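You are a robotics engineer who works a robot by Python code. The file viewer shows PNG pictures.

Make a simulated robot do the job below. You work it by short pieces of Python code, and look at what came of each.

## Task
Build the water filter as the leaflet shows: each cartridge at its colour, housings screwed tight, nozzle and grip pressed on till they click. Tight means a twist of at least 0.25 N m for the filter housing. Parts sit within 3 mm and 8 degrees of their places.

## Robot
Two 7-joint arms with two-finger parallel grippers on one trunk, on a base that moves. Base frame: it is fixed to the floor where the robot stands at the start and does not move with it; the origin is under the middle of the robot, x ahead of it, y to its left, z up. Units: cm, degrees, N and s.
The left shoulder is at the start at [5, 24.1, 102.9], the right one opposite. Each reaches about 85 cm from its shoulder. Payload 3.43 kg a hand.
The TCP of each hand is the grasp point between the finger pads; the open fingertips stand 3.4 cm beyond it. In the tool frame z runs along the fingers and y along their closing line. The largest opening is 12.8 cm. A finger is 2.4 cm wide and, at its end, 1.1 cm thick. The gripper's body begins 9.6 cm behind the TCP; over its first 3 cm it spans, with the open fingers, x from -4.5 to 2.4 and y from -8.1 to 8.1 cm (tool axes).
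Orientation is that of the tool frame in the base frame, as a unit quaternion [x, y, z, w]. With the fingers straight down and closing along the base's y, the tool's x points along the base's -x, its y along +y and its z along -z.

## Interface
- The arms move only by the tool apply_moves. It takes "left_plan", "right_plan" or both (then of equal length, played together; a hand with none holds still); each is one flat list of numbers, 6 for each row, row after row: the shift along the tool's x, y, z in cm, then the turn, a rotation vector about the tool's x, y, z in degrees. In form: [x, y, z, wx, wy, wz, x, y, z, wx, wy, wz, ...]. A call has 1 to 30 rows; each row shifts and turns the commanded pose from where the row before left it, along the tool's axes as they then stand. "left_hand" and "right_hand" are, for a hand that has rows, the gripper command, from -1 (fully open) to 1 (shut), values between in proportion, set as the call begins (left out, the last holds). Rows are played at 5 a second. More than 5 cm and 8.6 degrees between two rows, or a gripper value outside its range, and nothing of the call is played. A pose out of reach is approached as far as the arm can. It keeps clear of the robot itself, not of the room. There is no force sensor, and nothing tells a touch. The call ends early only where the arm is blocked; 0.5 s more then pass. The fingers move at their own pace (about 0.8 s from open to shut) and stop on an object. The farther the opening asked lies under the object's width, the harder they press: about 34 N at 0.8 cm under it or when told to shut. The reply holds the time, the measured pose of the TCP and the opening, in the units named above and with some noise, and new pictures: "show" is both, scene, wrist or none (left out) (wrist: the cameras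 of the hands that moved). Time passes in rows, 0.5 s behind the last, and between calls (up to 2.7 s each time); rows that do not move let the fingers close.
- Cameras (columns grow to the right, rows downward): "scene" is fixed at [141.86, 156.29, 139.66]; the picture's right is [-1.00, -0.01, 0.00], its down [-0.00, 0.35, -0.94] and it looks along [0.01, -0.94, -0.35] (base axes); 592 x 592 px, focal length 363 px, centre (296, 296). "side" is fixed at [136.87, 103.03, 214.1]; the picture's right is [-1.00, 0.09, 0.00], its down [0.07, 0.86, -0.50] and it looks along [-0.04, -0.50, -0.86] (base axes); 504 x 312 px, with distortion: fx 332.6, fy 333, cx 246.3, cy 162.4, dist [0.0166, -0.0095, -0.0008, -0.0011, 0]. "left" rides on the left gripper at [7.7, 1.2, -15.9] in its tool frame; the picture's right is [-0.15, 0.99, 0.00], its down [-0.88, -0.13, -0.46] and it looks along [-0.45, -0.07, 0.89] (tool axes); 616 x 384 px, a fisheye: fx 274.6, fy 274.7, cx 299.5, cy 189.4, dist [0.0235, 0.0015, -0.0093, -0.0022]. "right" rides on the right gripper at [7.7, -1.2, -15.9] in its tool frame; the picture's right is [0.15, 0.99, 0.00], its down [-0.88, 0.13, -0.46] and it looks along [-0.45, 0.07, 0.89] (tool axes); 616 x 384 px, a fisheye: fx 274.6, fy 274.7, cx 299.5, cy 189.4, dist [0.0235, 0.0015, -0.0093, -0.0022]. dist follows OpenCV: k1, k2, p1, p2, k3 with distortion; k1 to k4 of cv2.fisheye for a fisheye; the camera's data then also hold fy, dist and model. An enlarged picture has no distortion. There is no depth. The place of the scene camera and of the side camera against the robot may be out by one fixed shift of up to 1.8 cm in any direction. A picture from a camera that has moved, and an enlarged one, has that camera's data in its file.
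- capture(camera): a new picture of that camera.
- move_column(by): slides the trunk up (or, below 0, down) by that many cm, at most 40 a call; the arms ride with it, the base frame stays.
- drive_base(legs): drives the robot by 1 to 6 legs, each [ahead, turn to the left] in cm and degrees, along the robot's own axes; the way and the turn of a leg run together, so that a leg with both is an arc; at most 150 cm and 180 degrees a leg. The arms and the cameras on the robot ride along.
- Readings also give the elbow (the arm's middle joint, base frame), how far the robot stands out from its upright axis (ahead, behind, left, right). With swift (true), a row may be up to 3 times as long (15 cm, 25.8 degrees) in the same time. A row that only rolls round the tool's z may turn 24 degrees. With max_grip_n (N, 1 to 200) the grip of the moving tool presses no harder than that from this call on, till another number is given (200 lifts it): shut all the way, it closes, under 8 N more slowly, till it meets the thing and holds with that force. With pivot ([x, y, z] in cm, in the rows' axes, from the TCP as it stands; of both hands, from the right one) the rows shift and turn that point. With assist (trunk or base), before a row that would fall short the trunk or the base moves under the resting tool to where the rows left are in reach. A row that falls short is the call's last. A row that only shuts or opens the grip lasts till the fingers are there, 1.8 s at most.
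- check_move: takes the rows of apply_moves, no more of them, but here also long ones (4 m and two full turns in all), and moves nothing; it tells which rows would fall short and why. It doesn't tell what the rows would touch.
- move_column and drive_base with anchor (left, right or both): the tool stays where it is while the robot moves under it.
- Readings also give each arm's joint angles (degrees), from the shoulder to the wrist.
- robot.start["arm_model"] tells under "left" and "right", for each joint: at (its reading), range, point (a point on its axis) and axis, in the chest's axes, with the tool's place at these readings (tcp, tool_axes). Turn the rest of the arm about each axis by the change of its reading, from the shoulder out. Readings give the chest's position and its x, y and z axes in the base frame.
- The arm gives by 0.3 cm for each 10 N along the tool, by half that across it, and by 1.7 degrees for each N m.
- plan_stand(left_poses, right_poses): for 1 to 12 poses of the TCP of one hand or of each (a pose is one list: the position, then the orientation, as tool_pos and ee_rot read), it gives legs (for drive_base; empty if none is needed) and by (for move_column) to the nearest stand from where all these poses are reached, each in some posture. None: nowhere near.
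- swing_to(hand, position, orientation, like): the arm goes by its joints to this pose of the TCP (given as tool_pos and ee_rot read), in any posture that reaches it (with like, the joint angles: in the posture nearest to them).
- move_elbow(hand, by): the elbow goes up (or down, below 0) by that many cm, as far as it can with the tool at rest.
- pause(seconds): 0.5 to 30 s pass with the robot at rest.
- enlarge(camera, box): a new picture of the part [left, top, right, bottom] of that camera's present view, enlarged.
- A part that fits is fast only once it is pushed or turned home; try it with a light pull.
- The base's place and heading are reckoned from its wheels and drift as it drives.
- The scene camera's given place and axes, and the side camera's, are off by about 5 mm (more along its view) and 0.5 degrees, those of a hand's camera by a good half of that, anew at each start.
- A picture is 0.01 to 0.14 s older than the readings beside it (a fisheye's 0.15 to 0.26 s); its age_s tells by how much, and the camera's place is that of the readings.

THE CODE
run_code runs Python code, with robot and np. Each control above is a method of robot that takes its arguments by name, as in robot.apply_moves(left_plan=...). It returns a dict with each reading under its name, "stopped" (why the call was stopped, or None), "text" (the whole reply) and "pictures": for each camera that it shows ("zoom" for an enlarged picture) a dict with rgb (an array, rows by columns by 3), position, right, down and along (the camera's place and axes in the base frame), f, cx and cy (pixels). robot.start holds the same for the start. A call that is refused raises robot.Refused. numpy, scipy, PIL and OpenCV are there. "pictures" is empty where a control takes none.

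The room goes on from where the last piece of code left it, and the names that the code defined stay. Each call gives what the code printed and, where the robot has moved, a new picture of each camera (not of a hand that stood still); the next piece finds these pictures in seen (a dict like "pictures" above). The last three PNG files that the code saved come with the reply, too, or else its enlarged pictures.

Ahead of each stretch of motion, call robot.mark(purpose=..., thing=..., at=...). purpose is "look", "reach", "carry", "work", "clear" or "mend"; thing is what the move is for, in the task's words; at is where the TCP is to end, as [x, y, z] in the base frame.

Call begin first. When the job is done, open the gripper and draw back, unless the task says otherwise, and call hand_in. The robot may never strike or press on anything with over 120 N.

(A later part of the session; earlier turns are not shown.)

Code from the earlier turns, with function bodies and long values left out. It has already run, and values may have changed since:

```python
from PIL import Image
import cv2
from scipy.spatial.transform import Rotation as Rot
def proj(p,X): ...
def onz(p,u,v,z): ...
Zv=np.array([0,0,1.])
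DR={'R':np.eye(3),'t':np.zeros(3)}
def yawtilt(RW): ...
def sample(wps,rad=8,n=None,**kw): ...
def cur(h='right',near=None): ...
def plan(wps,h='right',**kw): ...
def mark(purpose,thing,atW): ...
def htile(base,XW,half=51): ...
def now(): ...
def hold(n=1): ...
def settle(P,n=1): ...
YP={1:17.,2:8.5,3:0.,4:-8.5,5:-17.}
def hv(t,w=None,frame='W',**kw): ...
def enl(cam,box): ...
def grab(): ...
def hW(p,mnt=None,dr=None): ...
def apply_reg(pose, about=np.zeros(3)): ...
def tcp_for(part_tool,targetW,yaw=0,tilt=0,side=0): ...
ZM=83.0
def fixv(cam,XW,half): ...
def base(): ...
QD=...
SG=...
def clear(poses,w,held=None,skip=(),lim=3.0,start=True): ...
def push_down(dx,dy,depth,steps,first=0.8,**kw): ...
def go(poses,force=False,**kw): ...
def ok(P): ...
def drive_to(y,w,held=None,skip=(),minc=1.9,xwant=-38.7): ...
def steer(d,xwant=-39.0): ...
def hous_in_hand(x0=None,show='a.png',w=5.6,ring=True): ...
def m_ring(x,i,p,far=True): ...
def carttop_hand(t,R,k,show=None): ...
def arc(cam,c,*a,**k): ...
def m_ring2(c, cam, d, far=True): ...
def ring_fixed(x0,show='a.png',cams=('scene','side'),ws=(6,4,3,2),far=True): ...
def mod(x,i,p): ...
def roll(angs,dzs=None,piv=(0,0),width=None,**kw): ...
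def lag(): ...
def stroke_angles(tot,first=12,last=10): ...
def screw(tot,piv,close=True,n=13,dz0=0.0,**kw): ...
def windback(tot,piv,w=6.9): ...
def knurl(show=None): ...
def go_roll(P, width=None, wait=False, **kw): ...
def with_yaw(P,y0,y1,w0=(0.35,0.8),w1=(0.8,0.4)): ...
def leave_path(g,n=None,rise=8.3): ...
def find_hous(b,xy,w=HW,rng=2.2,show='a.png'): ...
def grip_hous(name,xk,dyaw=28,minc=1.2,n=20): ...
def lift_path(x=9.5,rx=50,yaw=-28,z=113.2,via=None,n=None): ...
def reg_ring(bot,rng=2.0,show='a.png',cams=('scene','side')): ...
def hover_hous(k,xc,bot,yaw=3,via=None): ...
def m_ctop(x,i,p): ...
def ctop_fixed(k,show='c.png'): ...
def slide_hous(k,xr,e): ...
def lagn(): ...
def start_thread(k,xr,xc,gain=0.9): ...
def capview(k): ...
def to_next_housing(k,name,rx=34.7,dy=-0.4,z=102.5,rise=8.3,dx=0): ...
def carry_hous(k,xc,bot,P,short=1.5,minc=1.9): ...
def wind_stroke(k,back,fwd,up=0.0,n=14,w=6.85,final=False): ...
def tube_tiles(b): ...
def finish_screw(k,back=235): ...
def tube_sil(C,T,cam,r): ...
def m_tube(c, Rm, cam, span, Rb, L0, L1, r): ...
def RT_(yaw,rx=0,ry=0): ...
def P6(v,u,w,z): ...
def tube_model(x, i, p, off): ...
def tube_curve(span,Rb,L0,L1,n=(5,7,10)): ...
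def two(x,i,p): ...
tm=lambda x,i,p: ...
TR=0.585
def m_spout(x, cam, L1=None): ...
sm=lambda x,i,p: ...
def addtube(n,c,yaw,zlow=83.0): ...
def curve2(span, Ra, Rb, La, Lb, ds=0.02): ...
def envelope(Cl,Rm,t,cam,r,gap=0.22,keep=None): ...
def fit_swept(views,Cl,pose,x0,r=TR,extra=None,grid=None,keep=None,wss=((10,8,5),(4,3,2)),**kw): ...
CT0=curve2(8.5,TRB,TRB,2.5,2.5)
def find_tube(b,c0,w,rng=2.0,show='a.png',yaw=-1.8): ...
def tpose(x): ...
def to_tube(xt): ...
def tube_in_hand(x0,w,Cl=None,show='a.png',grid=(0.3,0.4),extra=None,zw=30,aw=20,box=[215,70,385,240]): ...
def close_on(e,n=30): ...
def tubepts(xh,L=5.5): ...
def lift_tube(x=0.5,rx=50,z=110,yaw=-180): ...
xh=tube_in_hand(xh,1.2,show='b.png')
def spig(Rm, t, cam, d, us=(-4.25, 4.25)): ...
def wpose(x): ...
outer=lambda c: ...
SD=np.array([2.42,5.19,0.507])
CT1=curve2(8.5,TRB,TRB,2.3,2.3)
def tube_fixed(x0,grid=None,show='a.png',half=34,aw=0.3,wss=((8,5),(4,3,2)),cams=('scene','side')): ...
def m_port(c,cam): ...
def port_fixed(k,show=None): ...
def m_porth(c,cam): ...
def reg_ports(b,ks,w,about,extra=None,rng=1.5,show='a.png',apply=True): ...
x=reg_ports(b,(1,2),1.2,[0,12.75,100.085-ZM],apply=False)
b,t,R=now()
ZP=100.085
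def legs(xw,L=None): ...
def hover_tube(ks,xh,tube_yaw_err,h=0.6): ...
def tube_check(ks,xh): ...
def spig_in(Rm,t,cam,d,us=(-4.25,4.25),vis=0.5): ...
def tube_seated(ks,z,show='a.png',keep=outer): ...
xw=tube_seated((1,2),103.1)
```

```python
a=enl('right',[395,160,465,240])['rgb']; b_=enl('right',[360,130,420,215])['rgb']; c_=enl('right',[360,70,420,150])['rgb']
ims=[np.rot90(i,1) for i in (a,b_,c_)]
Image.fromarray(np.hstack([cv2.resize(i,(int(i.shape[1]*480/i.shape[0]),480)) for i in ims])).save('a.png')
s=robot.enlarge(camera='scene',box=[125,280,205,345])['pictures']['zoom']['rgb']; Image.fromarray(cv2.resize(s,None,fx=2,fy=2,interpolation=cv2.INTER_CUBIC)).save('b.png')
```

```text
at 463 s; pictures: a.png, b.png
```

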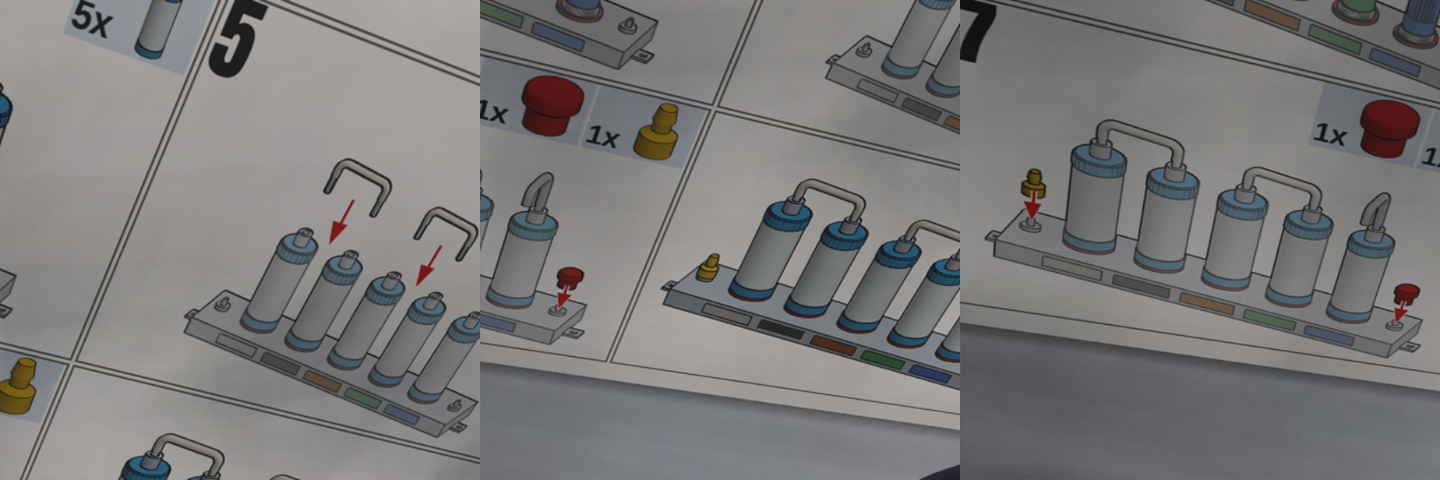

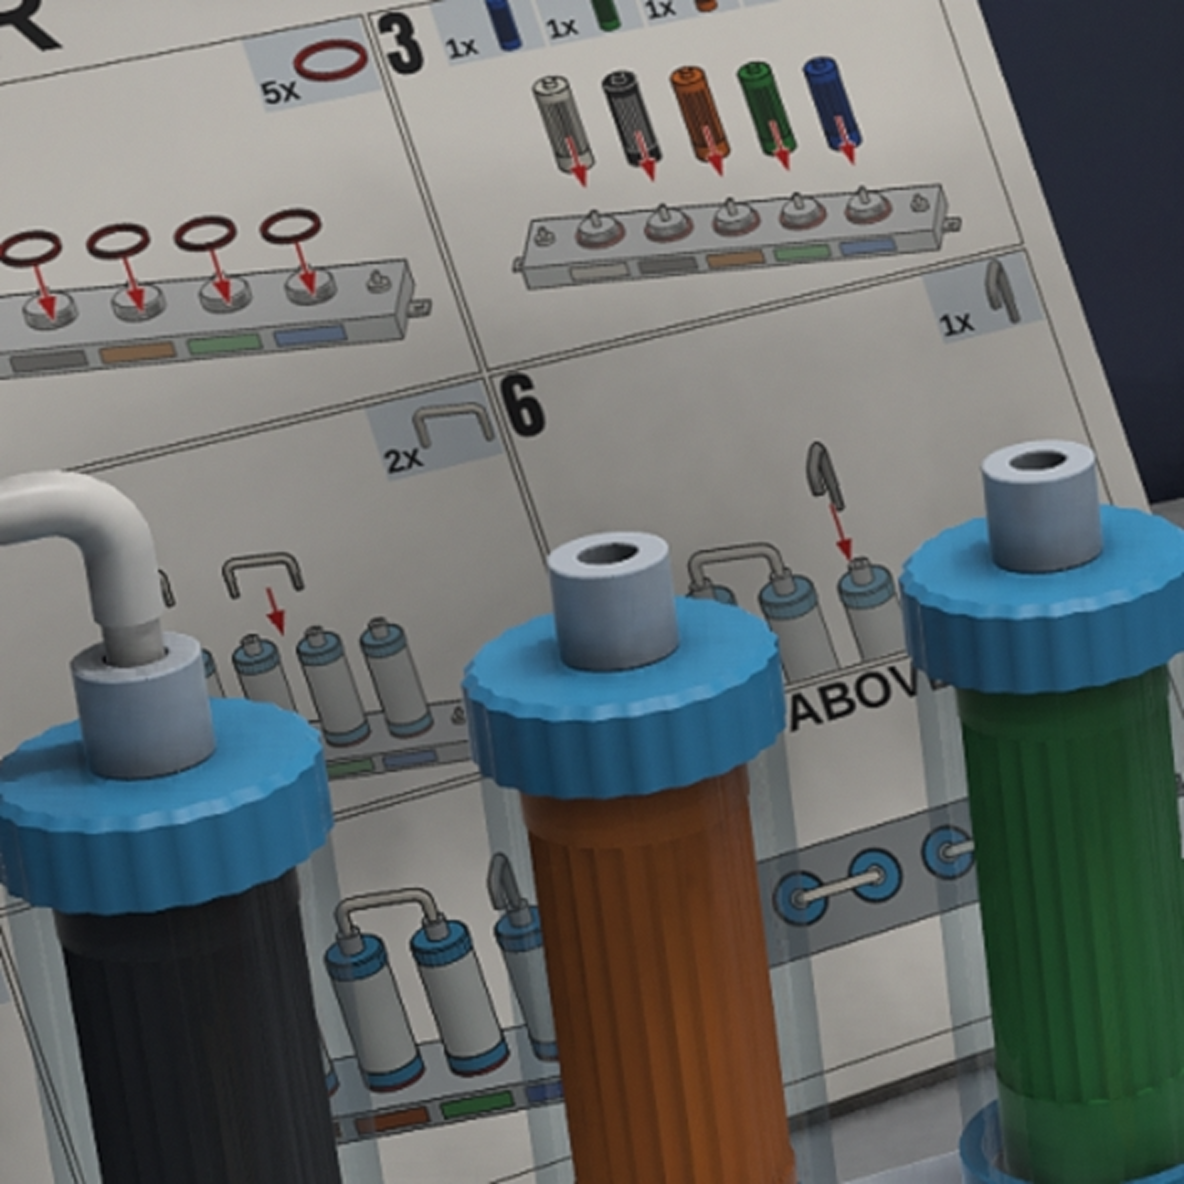

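```python
c=cur(); mark('work','U-tube',c+[0,0,0.75,0,0,0])
r=go(np.array([c+[0,0,0.4,0,0,0],c+[0,0,0.72,0,0,0],c+[0,0,0.72,0,0,0]]))
xw=tube_seated((1,2),103.3)
```

```text
t 463.9 stopped: None 
 tcp [ -0.044  12.781 105.188] [-180.31     0.03    -0.254] | meas-cmd [-0.047  0.001  0.203] [-0.067  0.03  -0.254] | w 1.07
 q [98.2, 48.7, -88.2, 75.8, -86.5, 99.0, 25.4] elbow [ 10.585 -14.871 123.938] chest [-36.494 -39.61  120.678]
grid [0.32] score 423 next 267
fit [0.069, 12.744, 103.555, -0.263, 0.614, -0.011] n 124 / 128 med px 0.18 inl 0.94
leg ends - ports
 [[-0.006 -0.005 -1.721]
 [ 0.033 -0.005 -1.719]]
at 464 s; pictures: scene, side, a.png
```

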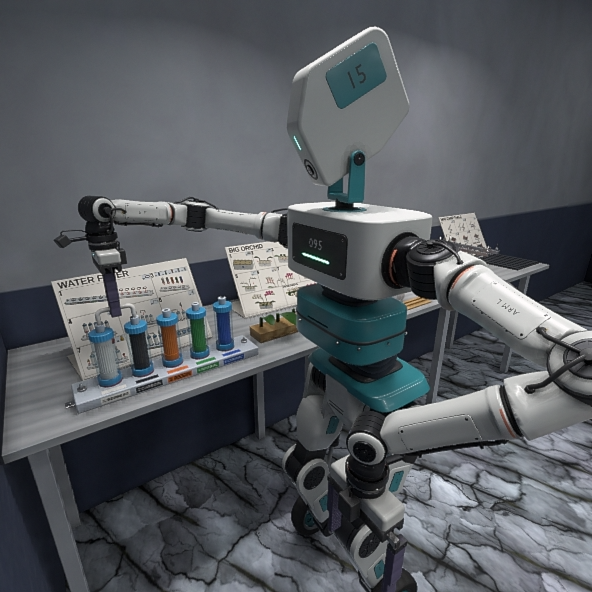

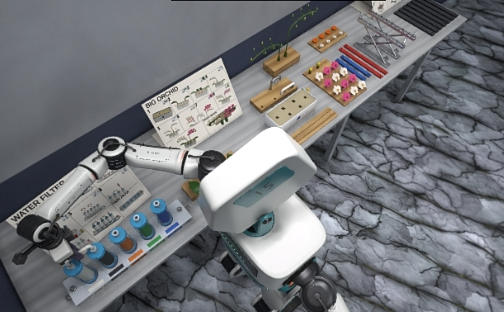

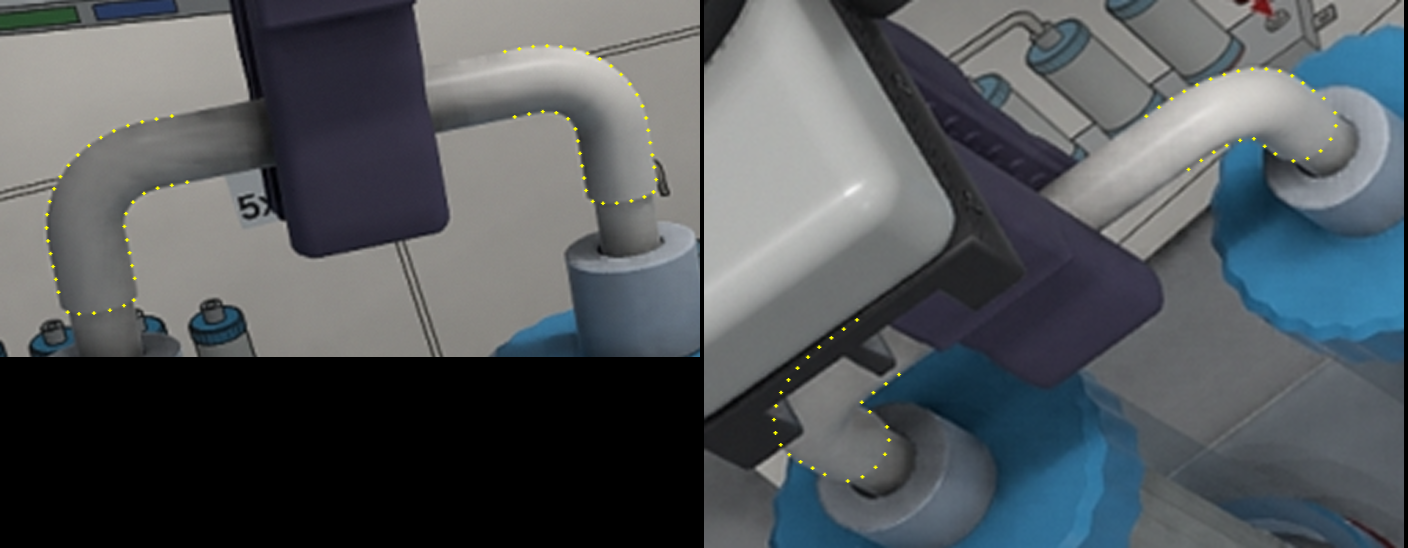

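```python
b=grab(); q=QD['filter leaflet']
def leaf_rect(tile,u0,u1,v0,v1,s=110):
    o=q[0]; U=(q[1]-q[0]); U/=np.linalg.norm(U); V=q[3]-q[0]; V-=U*(V@U); V/=np.linalg.norm(V)
    uu,vv=np.meshgrid(np.arange(u0,u1,1/s),np.arange(v1,v0,-1/s)); X_=o+uu[...,None]*U+vv[...,None]*V
    uv=proj(hW(tile),X_.reshape(-1,3)).reshape(*uu.shape,2).astype(np.float32)
    return cv2.remap(tile['rgb'],uv[...,0]-0.5,uv[...,1]-0.5,cv2.INTER_CUBIC)
t1=enl('right',[362,66,432,146]); im=leaf_rect(t1,0.5,14.5,0.5,9.5); Image.fromarray(np.clip((im.astype(float)-20)*1.5,0,255).astype(np.uint8)).save('a.png')
```

```text
at 464 s; pictures: a.png
```

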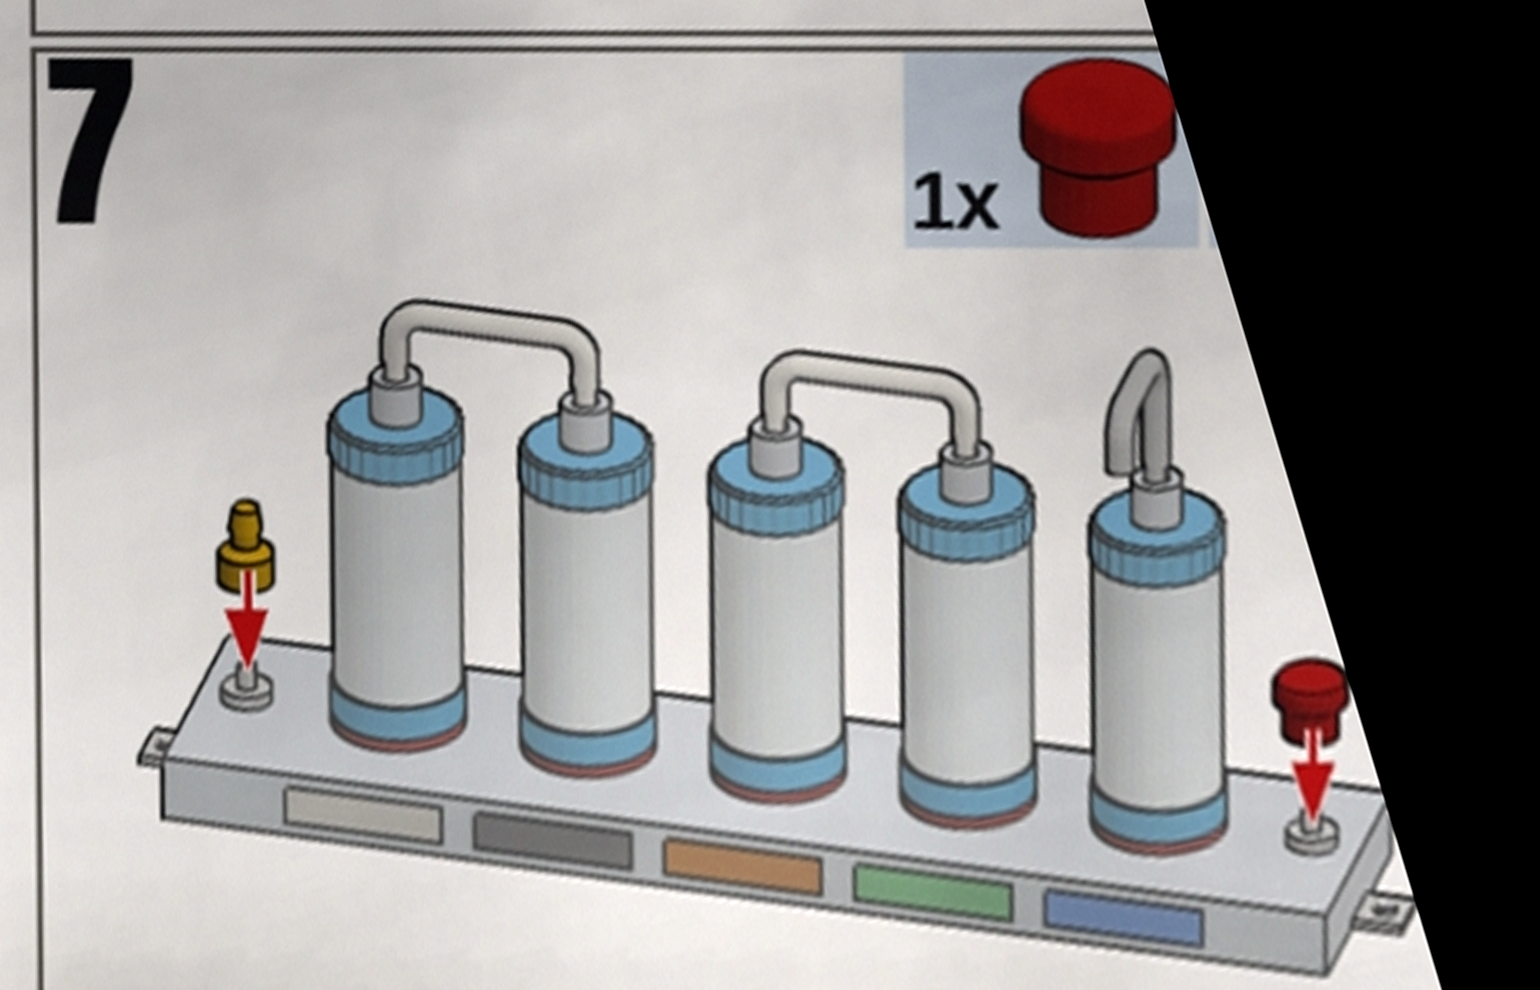

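```python
c=cur(); mark('work','U-tube',c-[0,0,0.5,0,0,0])
r=go(np.array([c-[0,0,0.3,0,0,0],c-[0,0,0.5,0,0,0]]))
xw=tube_seated((1,2),103.3,show=None); assert xw[2]<103.34
addtube('T12',[0,12.75,103.28],0,zlow=100)
c=cur(); g=np.array([17.3,base()[0][1]+35,94.5,-181.5,0,0])
P=sample([c,c+[0,0,4.6,0,0,0],np.r_[8,7,107.5,c[3],0,0],g],rad=4.0,v0=1.2,v1=0.8); print(np.round(P[:,:4],1))
cl=clear(P,3.4,skip=('T12',)); cl2=clear(P[2:],3.4,start=False); print(ok(P))
```

```text
t 464.4 stopped: None 
 tcp [ -0.136  12.936 104.848] [-180.31     0.03    -0.254] | meas-cmd [-0.139  0.157  0.363] [-0.067  0.03  -0.254] | w 1.07
 q [97.9, 48.6, -88.2, 75.6, -86.7, 98.6, 25.2] elbow [ 10.867 -14.768 123.818] chest [-36.505 -39.654 120.698]
grid [0.] score 429 next 284
fit [0.067, 12.809, 103.29, -0.209, 0.757, 0.039] n 125 / 128 med px 0.23 inl 0.91
leg ends - ports
 [[-0.017  0.055 -1.982]
 [ 0.014  0.055 -1.987]]
[[   0.    12.8  105.6 -180.2]
 [   0.8   12.2  107.9 -180.2]
 [   3.9   10.   108.3 -180.2]
 [   7.3    7.3  107.2 -180.3]
 [  10.     4.5  104.8 -180.5]
 [  12.1    1.9  101.8 -180.8]
 [  14.2   -0.8   98.8 -181.1]
 [  15.9   -2.9   96.4 -181.3]
 [  16.9   -4.2   95.  -181.5]
 [  17.3   -4.7   94.5 -181.5]]
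clearance {'H1': (2.5, [0.0, 12.8, 104.5, -180.2]), 'H2': (2.6, [0.0, 12.8, 104.5, -180.2]), 'filter leaflet': (-0.0, [17.1, -4.4, 94.7, -181.5])}
clearance {'T12': (1.4, [3.9, 10.0, 108.3, -180.2]), 'filter leaflet': (-0.0, [17.1, -4.4, 94.7, -181.5])}
OK
at 464 s; pictures: scene, side, 1038_zoom.png, 1039_zoom.png
```

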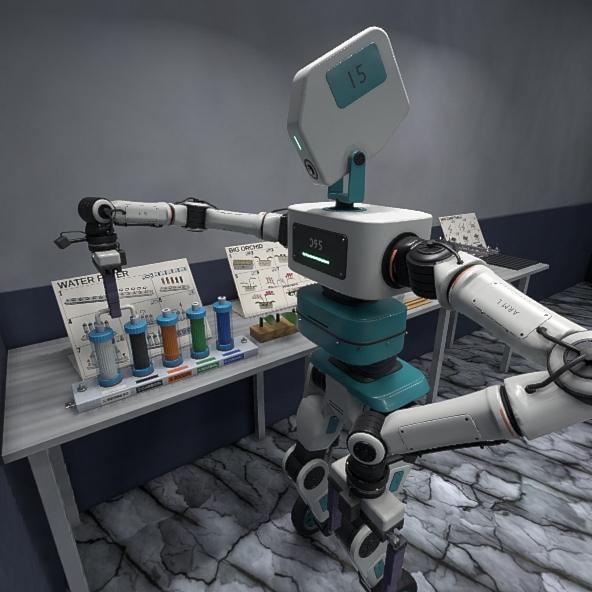

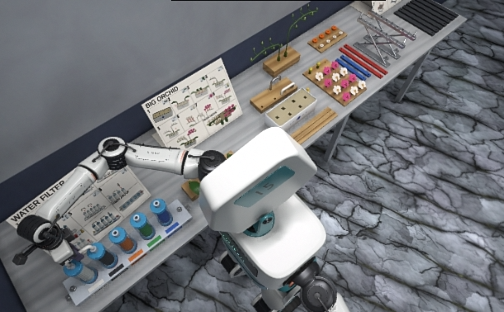

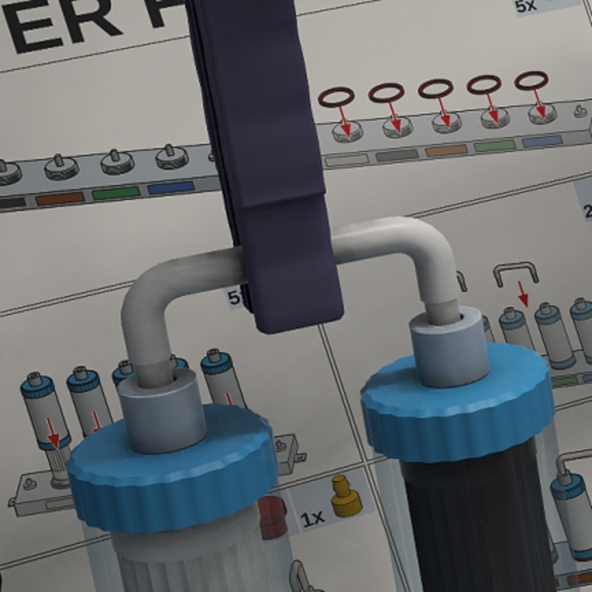

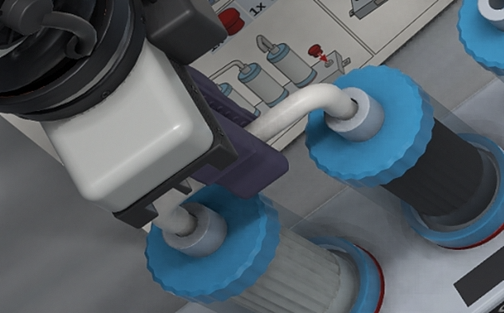

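```python
g=np.array([15.5,base()[0][1]+35,99.5,-183,0,0])
P=sample([c,c+[0,0,5.4,0,0,0],np.r_[7,7,108.6,c[3],0,0],g],rad=3.5,v0=1.2,v1=0.8)
cl=clear(P,3.4,skip=('T12',)); cl2=clear(P[2:],3.4,start=False); assert all(v[0]>1.5 for v in cl.values()) and all(v[0]>1.4 for v in cl2.values())
mark('clear','U-tube',g); r=go(np.vstack([hold(1),P]),width=3.4)
xw=tube_seated((1,2),103.3,show='b.png',keep=None)
d=(-104.3-cur()[1])/1.02; print(d,steer(d,-38.7),base())
mark('reach','U-tube',[17.5,-104.3,87.4]); r=drive_to(-104.3,3.4)
b,t,R=now()
xt=find_tube(b,[17.5,-105.5],3.4,rng=2.6)
```

```text
clearance {'H1': (2.5, [0.0, 12.8, 104.5, -180.2]), 'H2': (2.6, [0.0, 12.8, 104.5, -180.2]), 'filter leaflet': (2.8, [15.5, -4.7, 99.5, -183.0])}
clearance {'T12': (2.2, [4.1, 9.4, 109.1, -180.3]), 'filter leaflet': (2.8, [15.5, -4.7, 99.5, -183.0])}
t 467.6 stopped: None 
 tcp [15.435 -4.637 99.508] [-182.955   -0.29    -0.145] | meas-cmd [-0.065  0.016  0.008] [ 0.045 -0.29  -0.145] | w 3.37
 q [92.6, 89.2, -88.1, 101.9, -88.9, 94.3, 13.3] elbow [ 18.832 -34.229 120.788] chest [-36.474 -39.601 120.688]
grid [-0.04] score 705 next 585
fit [-0.031, 12.806, 103.293, -0.197, -0.522, -0.008] n 207 / 212 med px 0.25 inl 0.87
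leg ends - ports
 [[ 0.002  0.057 -1.983]
 [ 0.031  0.057 -1.981]]
-97.69248908589108 1.5815709618325247 (array([-36.474, -39.601]), np.float64(-2.429744755812577))
clearance {'filter leaflet': (2.8, [15.5, -4.7, 99.5, -183.0])}
moved 100.19774099249945 heading 37.50361382384723 -> 38.70365340414198
t 472.7 stopped: None 
 tcp [  11.104 -103.752   99.578] [-181.759   -0.037   -0.108] | meas-cmd [-0.072 -0.045  0.078] [ 0.041 -0.037 -0.108] | w 3.37
 q [92.7, 89.2, -88.1, 101.9, -88.9, 94.3, 13.3] elbow [  15.309 -133.563  120.808] chest [ -40.054 -139.735  120.628]
(array([ -40.054, -139.735]), np.float64(-1.2297051755178203))
now [  11.27  -103.86    99.586] [-181.839   -0.148   -0.106] | -cmd [ 0.083 -0.054  0.004] [-0.04  -0.074 -0.02 ]
grid [-1.76  2.56] score 187 next 178
fit [15.003, -102.302, 89.715, -2.079] n 46 / 79 med px 0.07 inl 0.89
at 473 s; pictures: scene, right, left, side, b.png, a.png
```

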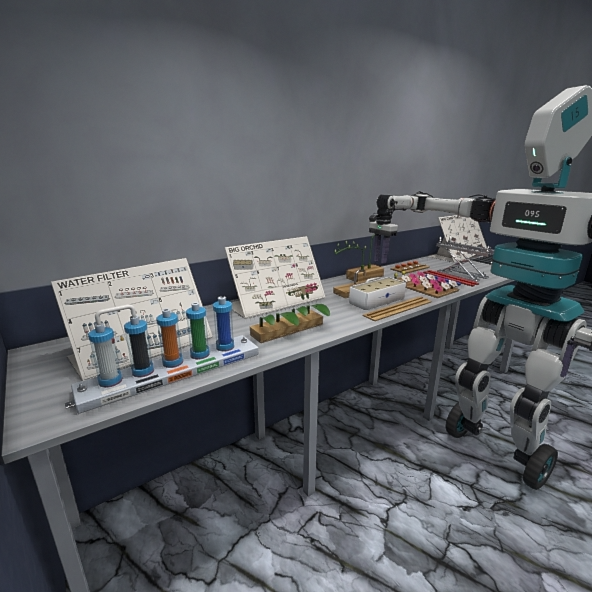

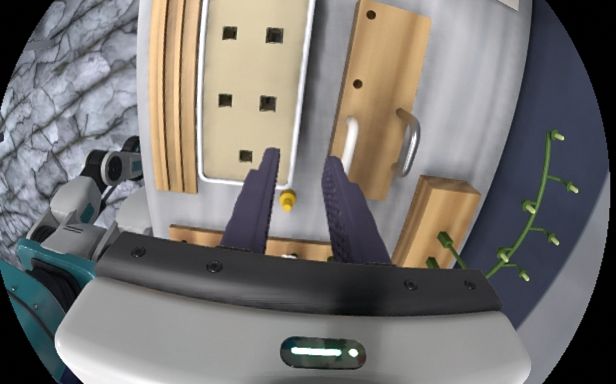

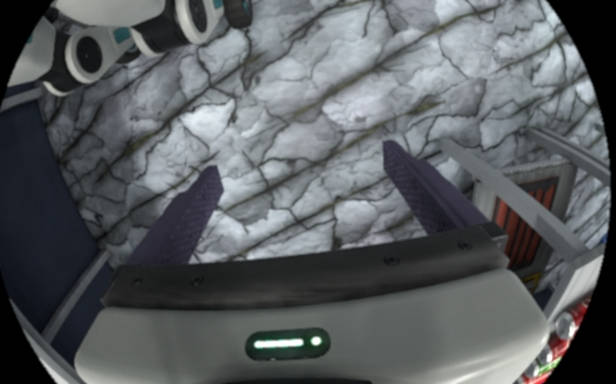

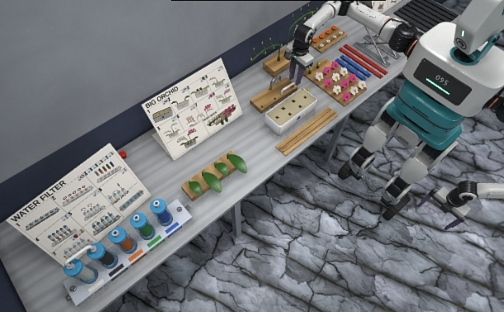

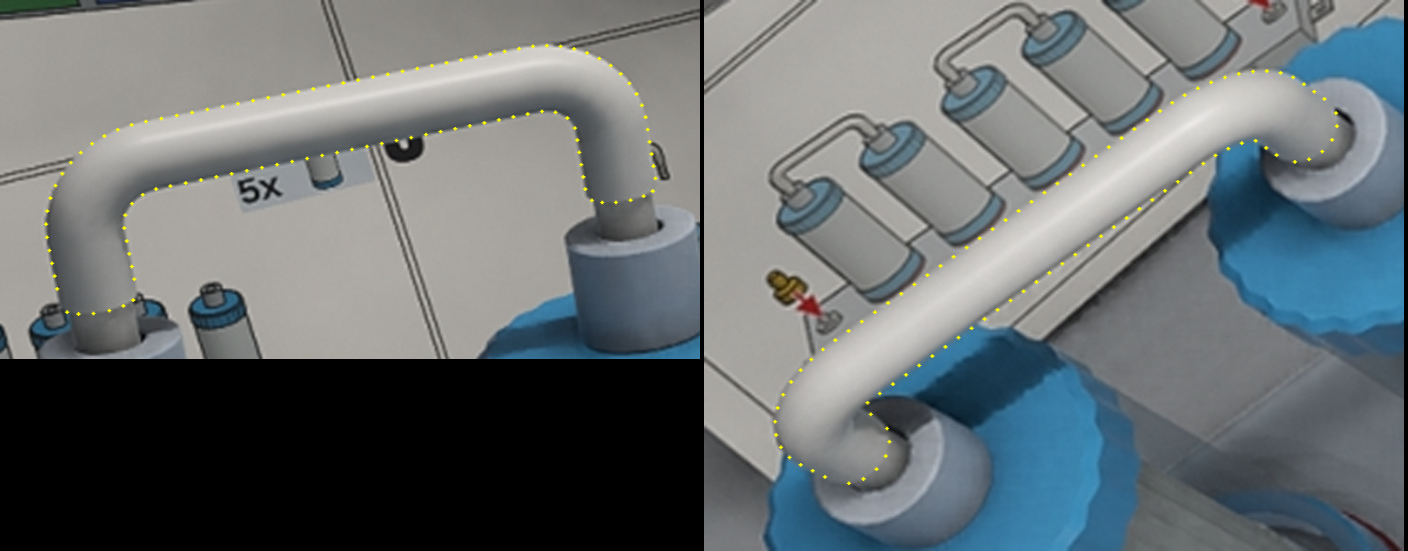

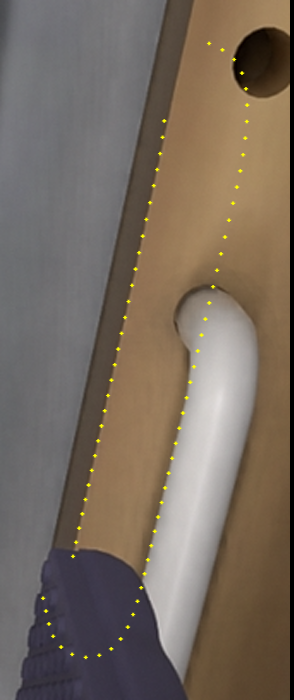

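```python
bw=hW(b); h1_=onz(bw,371,15,83.0); h2_=onz(bw,358,84,83.0); print(h1_,h2_,np.linalg.norm(h1_-h2_))
u_=(h1_-h2_)/np.linalg.norm(h1_-h2_); c2=h2_-u_*(4.5+4.25); print(c2,np.degrees(np.arctan2(-u_[0],u_[1])))
def find_tube(b,c0,w,rng=2.0,show='a.png',yaw=-1.8):
    v=hv(htile(b,[c0[0],c0[1],85],75),w)
    return fit_swept([v],CT0,lambda x:(RT_(x[3]),np.array(x[:3])),[c0[0],c0[1],85.85,yaw],grid=(np.eye(4)[:2],(rng,rng),0.06),show=show,prior=lambda x:np.array([(x[2]-85.85)*60]),
                     extra=lambda Rm,t,cam,x:[arc(cam,t+Rm[:,0]*4.25-Zv*2.42,TR,'near',8,span=60)])
xt=find_tube(b,c2,3.4,rng=0.4,yaw=-2.1)
NZV=[hv(htile(b,[10.9,-113.5,82],40),3.4)]; SPV=[hv(htile(b,[24,-101,86],55),3.4)]; OFF3=xt[:2]-[17.49,-104.28]; print(OFF3)
Image.fromarray(np.hstack([NZV[0]['rgb'],SPV[0]['rgb']])).save('b.png')
```

```text
[ 17.503 -89.492  83.   ] [ 17.227 -97.907  83.   ] 8.418811379385579
[  16.941 -106.652   83.   ] -1.876200240441348
grid [ 0.02 -0.1 ] score 208 next 195
fit [16.897, -106.682, 85.849, -2.115] n 51 / 88 med px 0.08 inl 0.98
[-0.593 -2.402]
at 473 s; pictures: a.png, b.png
```

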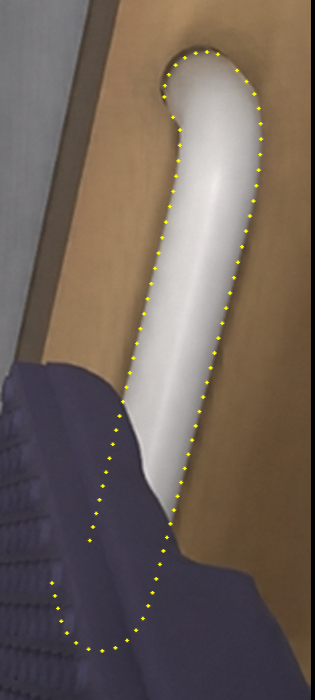

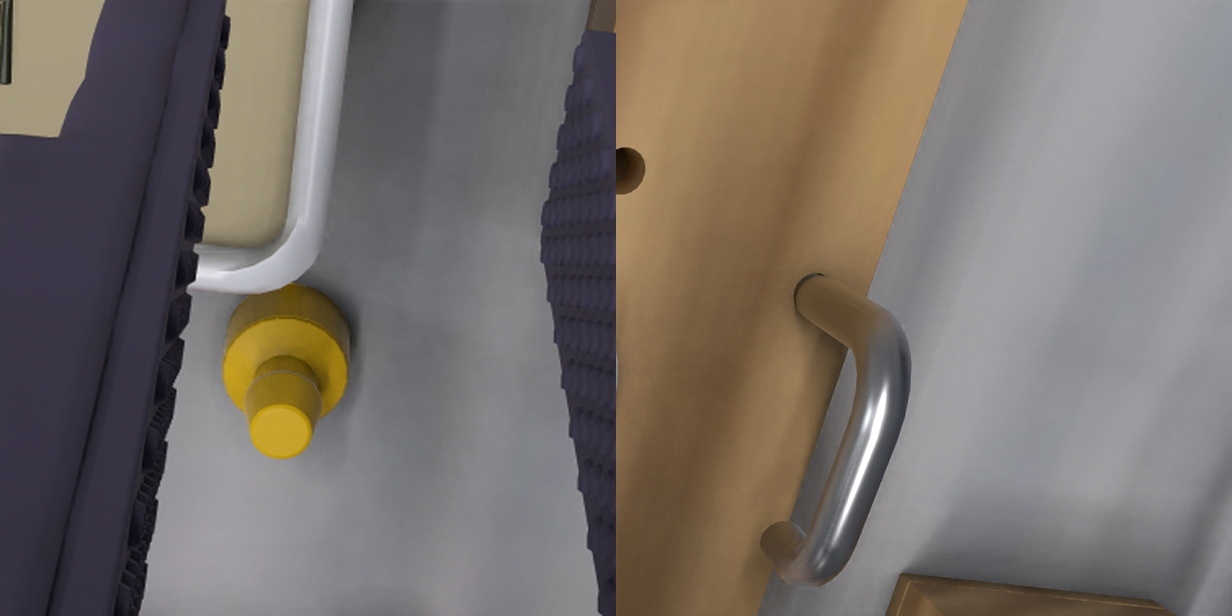

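```python
def to_tube(xt,via=4.0):
    g=np.array([xt[0],xt[1],87.4,-180+xt[3],0,0])
    P=settle(plan([g+[0,0,via,0,0,0],g],rad=3.0,v0=1.0,v1=0.4,acc=1.1,vmax=3.5),2); clear(P,3.4,skip=('t2',))
    mark('reach','U-tube',g); r=go(P); b,t,R=now()
    return tube_in_hand([0,0,t[2]-85.855,0,0,0],3.4,grid=(0.6,0.4),extra=lambda Rm,t,cam,x:[arc(cam,t+Rm[:,0]*4.25-Rm[:,2]*2.42,TR,'near',8,ax=Rm[:,2],span=60)])
e=to_tube(xt+[0,0.3,0,0],via=7.0); assert abs(e[1])<0.5 and abs(e[0])<0.9 and abs(e[5])<1
r=close_on(e); xh=tube_in_hand([0,0,e[2],0,0,0],1.2,show='b.png')
```

```text
clearance {'planter': (1.4, [16.9, -106.4, 87.7, -182.1]), 'tubeblock': (1.0, [16.9, -106.4, 87.4, -182.1]), 'spout': (2.7, [16.9, -106.4, 87.7, -182.1])}
t 475.6 stopped: None 
 tcp [  16.768 -106.224   87.388] [-181.759   -0.037   -0.108] | meas-cmd [-0.129  0.158 -0.012] [ 0.356 -0.037 -0.108] | w 3.37
 q [79.5, 91.4, -97.2, 93.3, -90.7, 72.1, 2.5] elbow [  15.184 -134.724  120.138] chest [ -40.049 -139.791  120.628]
now [  16.789 -106.264   87.411] [-181.807   -0.096   -0.184] | -cmd [-0.108  0.118  0.011] [ 0.308 -0.096 -0.184]
grid [-0.4  0.1] score 332 next 260
fit [-0.415, 0.081, 1.58, -0.002, 0.002, 0.359] n 83 / 84 med px 0.26 inl 0.95
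centre by [-0.415  0.081]
t 476.7 stopped: None 
 tcp [  16.808 -106.753   87.408] [-182.23    -0.291   -0.143] | meas-cmd [-0.155  0.047  0.008] [-0.115 -0.291 -0.143] | w 1.07
 q [79.3, 92.2, -97.2, 94.0, -90.7, 71.9, 2.9] elbow [  15.178 -135.292  120.208] chest [ -40.056 -139.799  120.628]
grid [-0.25 -0.05] score 132 next 126
fit [-0.07, -0.005, 1.506, 0.0, 0.001, -0.168] n 32 / 76 med px 0.12 inl 0.97
at 477 s; pictures: scene, right, side, a.png, b.png
```

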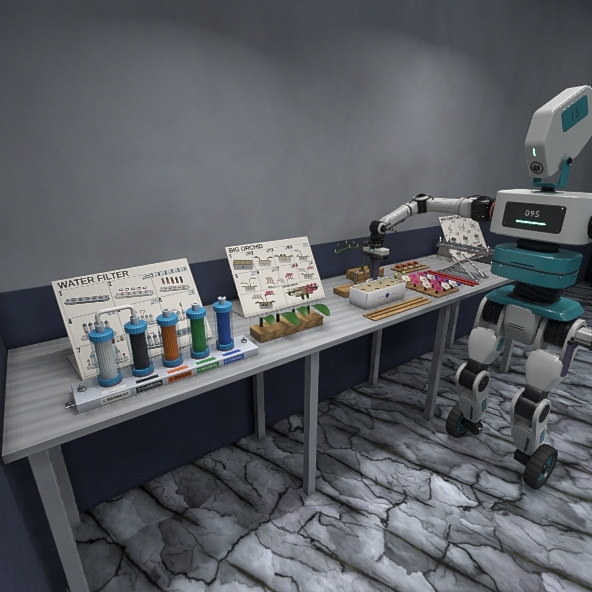

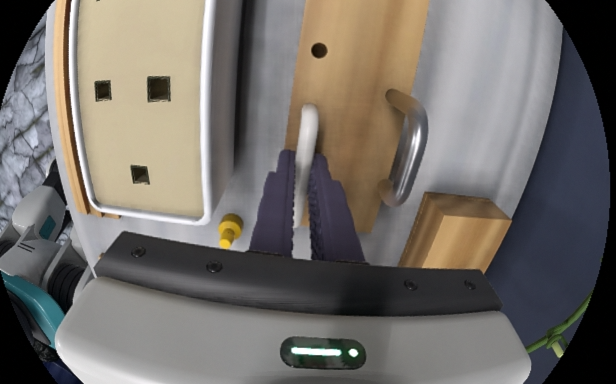

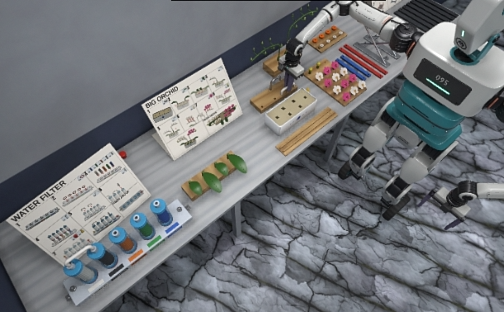

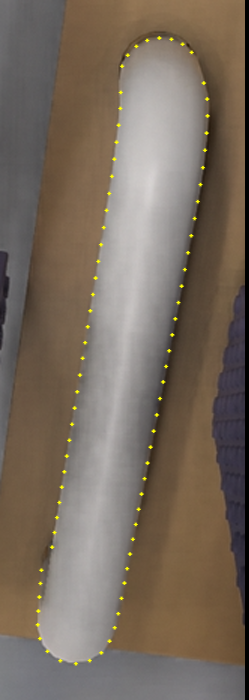

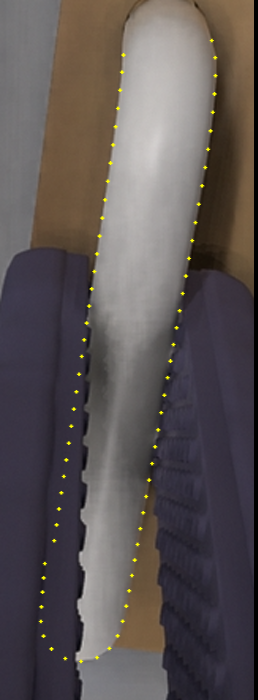

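```python
b,t,R=now(); SPV.append(hv(htile(b,[23,-103.5,86.5],72),1.2)); NZV.append(hv(htile(b,[10.3,-115.4,82],40),1.2)); PLV=hv(enl('right',[130,140,270,280]),1.2)
del SG['t2']; P=lift_tube(x=-0.3); cl=clear(P[4:],1.2,held=tubepts(xh,5.2),start=False); assert all(v[0]>1.5 for v in cl.values())
mark('carry','U-tube',[0,-4.25,104.8]); r=go(P)
r=drive_to(-4.25-2.5,1.2,held=tubepts(xh,5.2))
b,t,R=now(); cW=t+R@xh[:3]
xw=tube_fixed(np.r_[cW,yawtilt(R)[0]%360-180,0,0],grid=(np.eye(6)[:3],(1.6,2.2,0.3),0.1)); print('fixed - predicted',xw[:3]-cW,'yaw',xw[3]-(yawtilt(R)[0]%360-180))
```

```text
now [  16.91  -106.607   87.376] [-182.324   -0.224   -0.079] | -cmd [-0.053  0.193 -0.024] [-0.209 -0.224 -0.079]
clearance {}
t 479.9 stopped: None 
 tcp [ -0.373 -89.606 110.008] [-180.055   -0.255   -0.03 ] | meas-cmd [-0.073  0.193  0.008] [-0.055 -0.255 -0.03 ] | w 1.07
 q [99.9, 55.1, -81.0, 78.0, -87.9, 107.7, 22.6] elbow [   8.822 -116.93   124.418] chest [ -40.063 -139.793  120.678]
clearance {'H5': (3.2, [-0.3, -12.7, 110.0, -180.0]), 'H4': (3.3, [-0.3, -6.8, 110.0, -180.0]), 'H3': (3.8, [-0.3, -6.8, 110.0, -180.0])}
moved 84.22585410668151 heading 38.70365340414198 -> 39.63610736614979
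t 484.4 stopped: None 
 tcp [  0.07   -4.686 110.108] [-179.224   -0.334   -0.242] | meas-cmd [0.017 0.254 0.108] [-0.157 -0.334 -0.242] | w 1.07
 q [99.9, 55.2, -81.0, 78.1, -87.8, 107.6, 22.6] elbow [  9.681 -31.576 124.188] chest [-38.891 -55.575 120.568]
(array([-38.891, -55.575]), np.float64(-0.2972512135100218))
now [  0.207  -4.74  109.987] [-179.165   -0.289   -0.129] | -cmd [ 0.068 -0.027 -0.061] [ 0.004 -0.04   0.019]
grid [ 1.1  0.6 -0.1] score 615 next 508
fit [1.195, -4.212, 108.409, 0.36, -0.683, 0.145] n 217 / 222 med px 0.38 inl 0.89
fixed - predicted [ 0.995  0.59  -0.071] yaw -0.4747553755703566
at 484 s; pictures: scene, right, left, side, a.png
```

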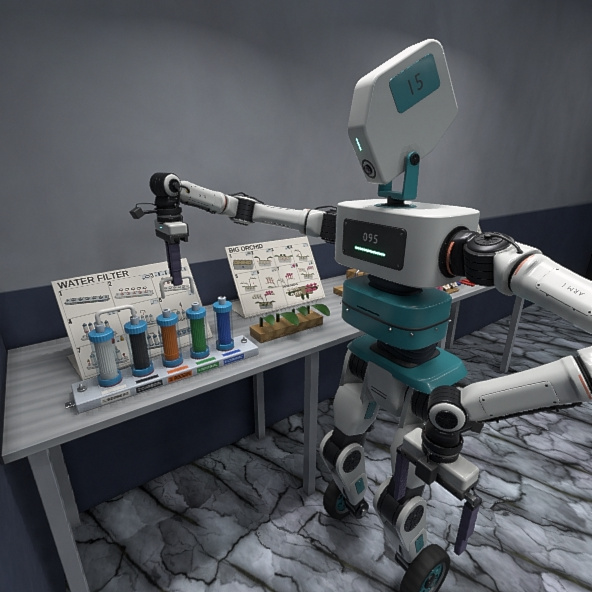

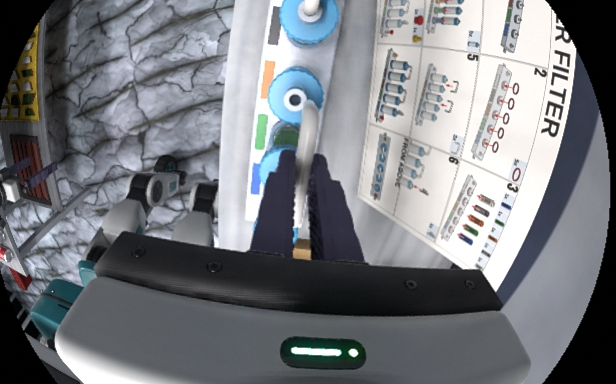

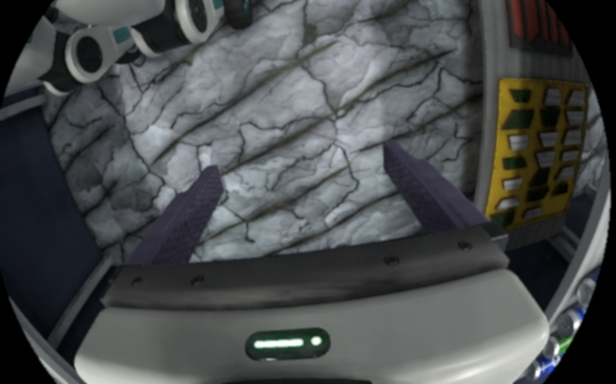

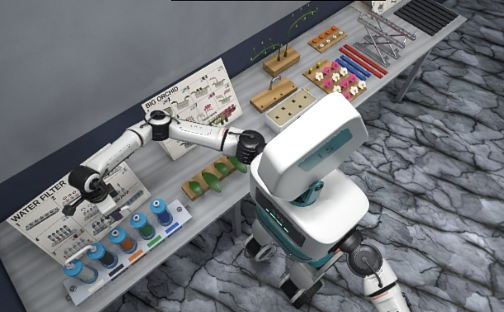

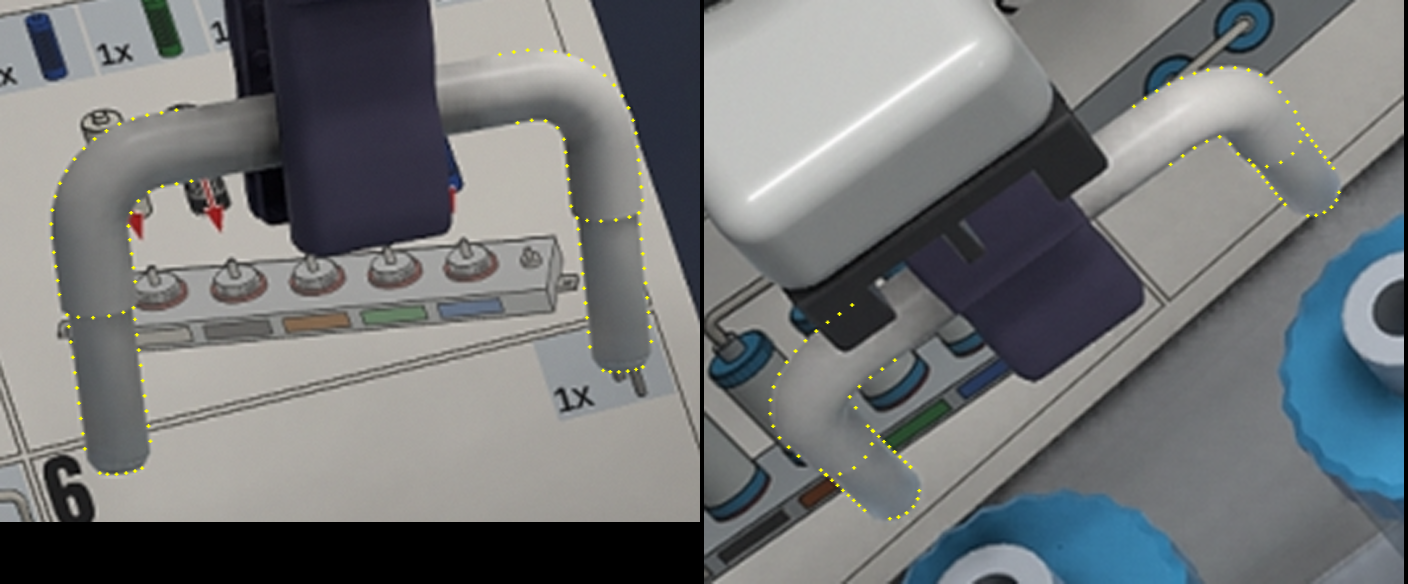

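```python
def drift(about,d,dyaw):
    Rz=Rot.from_euler('z',dyaw,degrees=True).as_matrix(); about=np.array(about,float); DR['t']=Rz@(DR['t']-about)+about+np.array(d)*[1,1,0]; DR['R']=Rz@DR['R']; print('base',base())
drift(cW,xw[:3]-cW,-0.55)
xw,e=hover_tube((3,4),xh,xw[3])
```

```text
base (array([-38.382, -54.607]), np.float64(-0.8472512135100225))
clearance {'H4': (0.6, [0.0, -4.2, 107.4, -180.1]), 'H3': (1.1, [0.0, -4.2, 107.4, -180.1])}
t 485.8 stopped: None 
 tcp [  0.013  -4.05  107.298] [-180.135   -0.215    0.079] | meas-cmd [ 0.008  0.13  -0.083] [-0.056 -0.215  0.079] | w 1.07
 q [96.9, 55.9, -81.5, 81.4, -88.3, 104.4, 25.4] elbow [ 10.752 -31.163 123.218] chest [-38.51  -54.326 120.718]
now [  0.079  -4.079 107.343] [-180.223   -0.167   -0.118] | -cmd [ 0.074  0.101 -0.037] [-0.144 -0.167 -0.118]
grid [ 0.06 -0.15 -0.16] score 662 next 574
fit [0.081, -4.298, 105.698, 0.024, -0.758, 0.012] n 219 / 222 med px 0.34 inl 0.88
leg ends - ports (fixed)
 [[ 0.161 -0.062  0.424]
 [ 0.158 -0.062  0.422]]
at 486 s; pictures: scene, right, side, a.png
```

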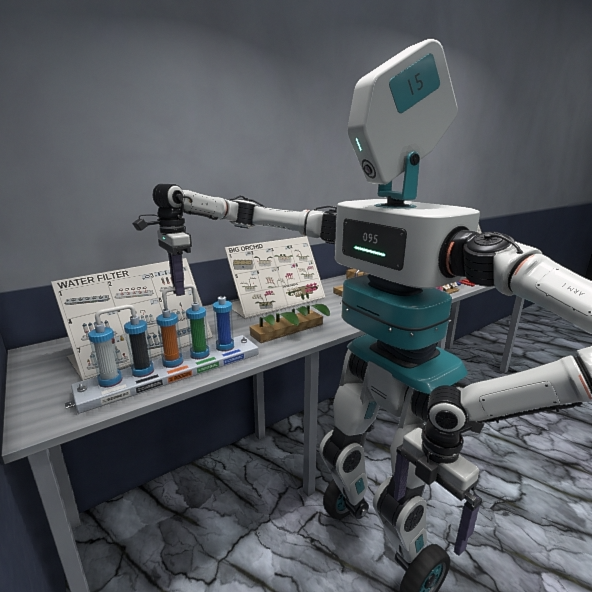

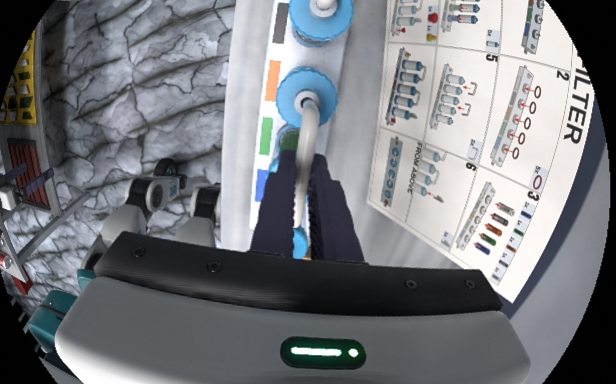

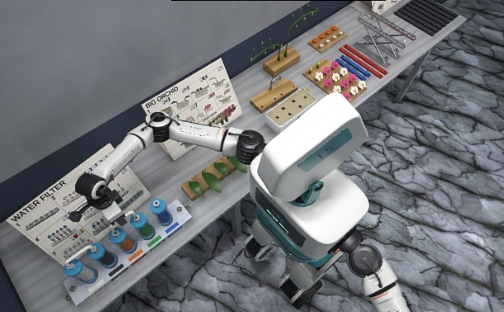

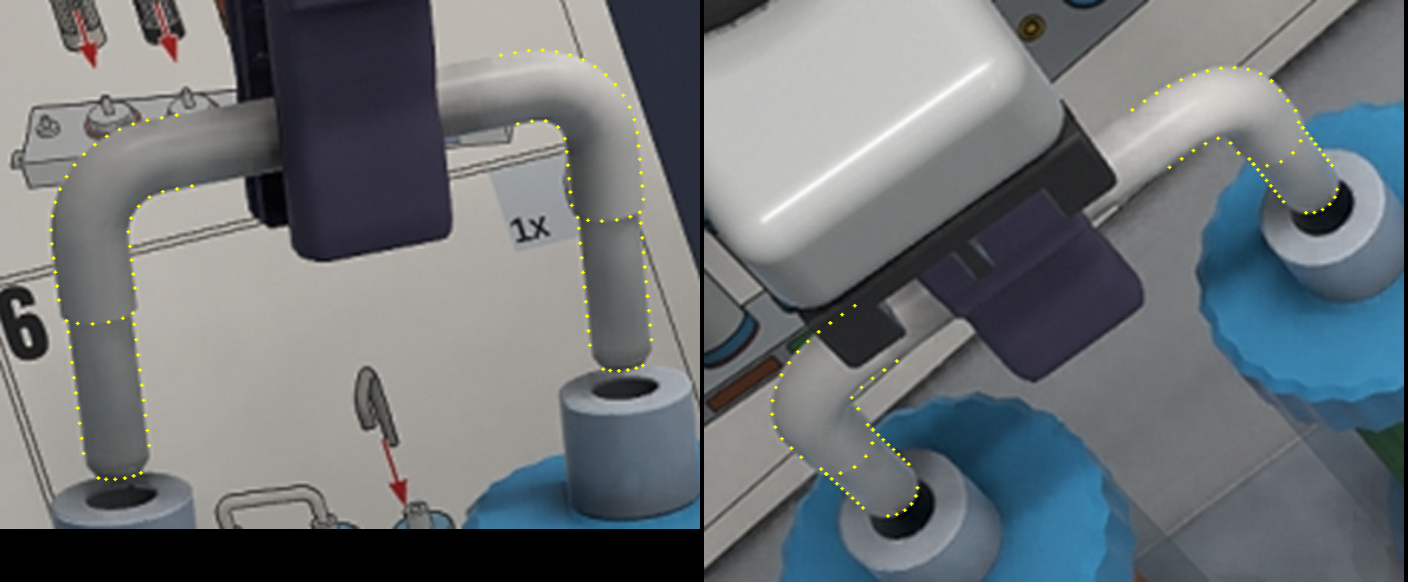

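```python
mark('work','U-tube',[0,-4.25,104.8])
r=push_down(-0.16,0.06,1.25,[0.03,0.15,0.4,0.72,1.0],first=1.0)
xw,e=tube_check((3,4),xh); assert e[:,2].max()<-0.55
r=push_down(-e[:,0].mean(),-e[:,1].mean(),2.0+e[:,2].mean()+0.3,[0.25,0.55,0.8,1.0,1.0],first=1.0)
xw=tube_seated((3,4),103.3,show='b.png')
```

```text
t 487.2 stopped: None 
 tcp [ -0.179  -4.044 106.068] [-180.135   -0.215    0.079] | meas-cmd [-0.024  0.076 -0.063] [-0.056 -0.215  0.079] | w 1.07
 q [95.5, 56.1, -81.8, 82.3, -88.7, 102.9, 25.9] elbow [ 11.041 -31.24  122.798] chest [-38.496 -54.325 120.718]
went down 1.230000000000004 of 1.25
now [ -0.04   -4.083 105.991] [-180.374   -0.205    0.034] | -cmd [ 0.115  0.037 -0.14 ] [-0.295 -0.205  0.034]
grid [ 0.06 -0.15 -0.02] score 581 next 491
fit [-0.114, -4.253, 104.467, -0.083, -1.472, 0.017] n 192 / 222 med px 0.30 inl 0.81
leg ends - ports (fixed)
 [[ 0.023 -0.018 -0.805]
 [ 0.036 -0.018 -0.807]]
t 488.4 stopped: None 
 tcp [ -0.121  -4.146 104.978] [-180.136   -0.255   -0.029] | meas-cmd [ 0.063 -0.044  0.341] [-0.057 -0.255 -0.029] | w 1.07
 q [94.2, 56.5, -82.0, 82.8, -89.2, 101.5, 25.9] elbow [ 11.037 -31.368 122.348] chest [-38.529 -54.363 120.728]
went down 1.0899999999999892 of 1.4941625561787817
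grid [-0.08] score 410 next 302
fit [-0.087, -4.245, 103.286, 0.06, -0.015, 0.01] n 126 / 126 med px 0.19 inl 0.91
leg ends - ports
 [[-0.081  0.004 -1.988]
 [-0.09   0.004 -1.99 ]]
at 488 s; pictures: scene, right, side, a.png, b.png
```

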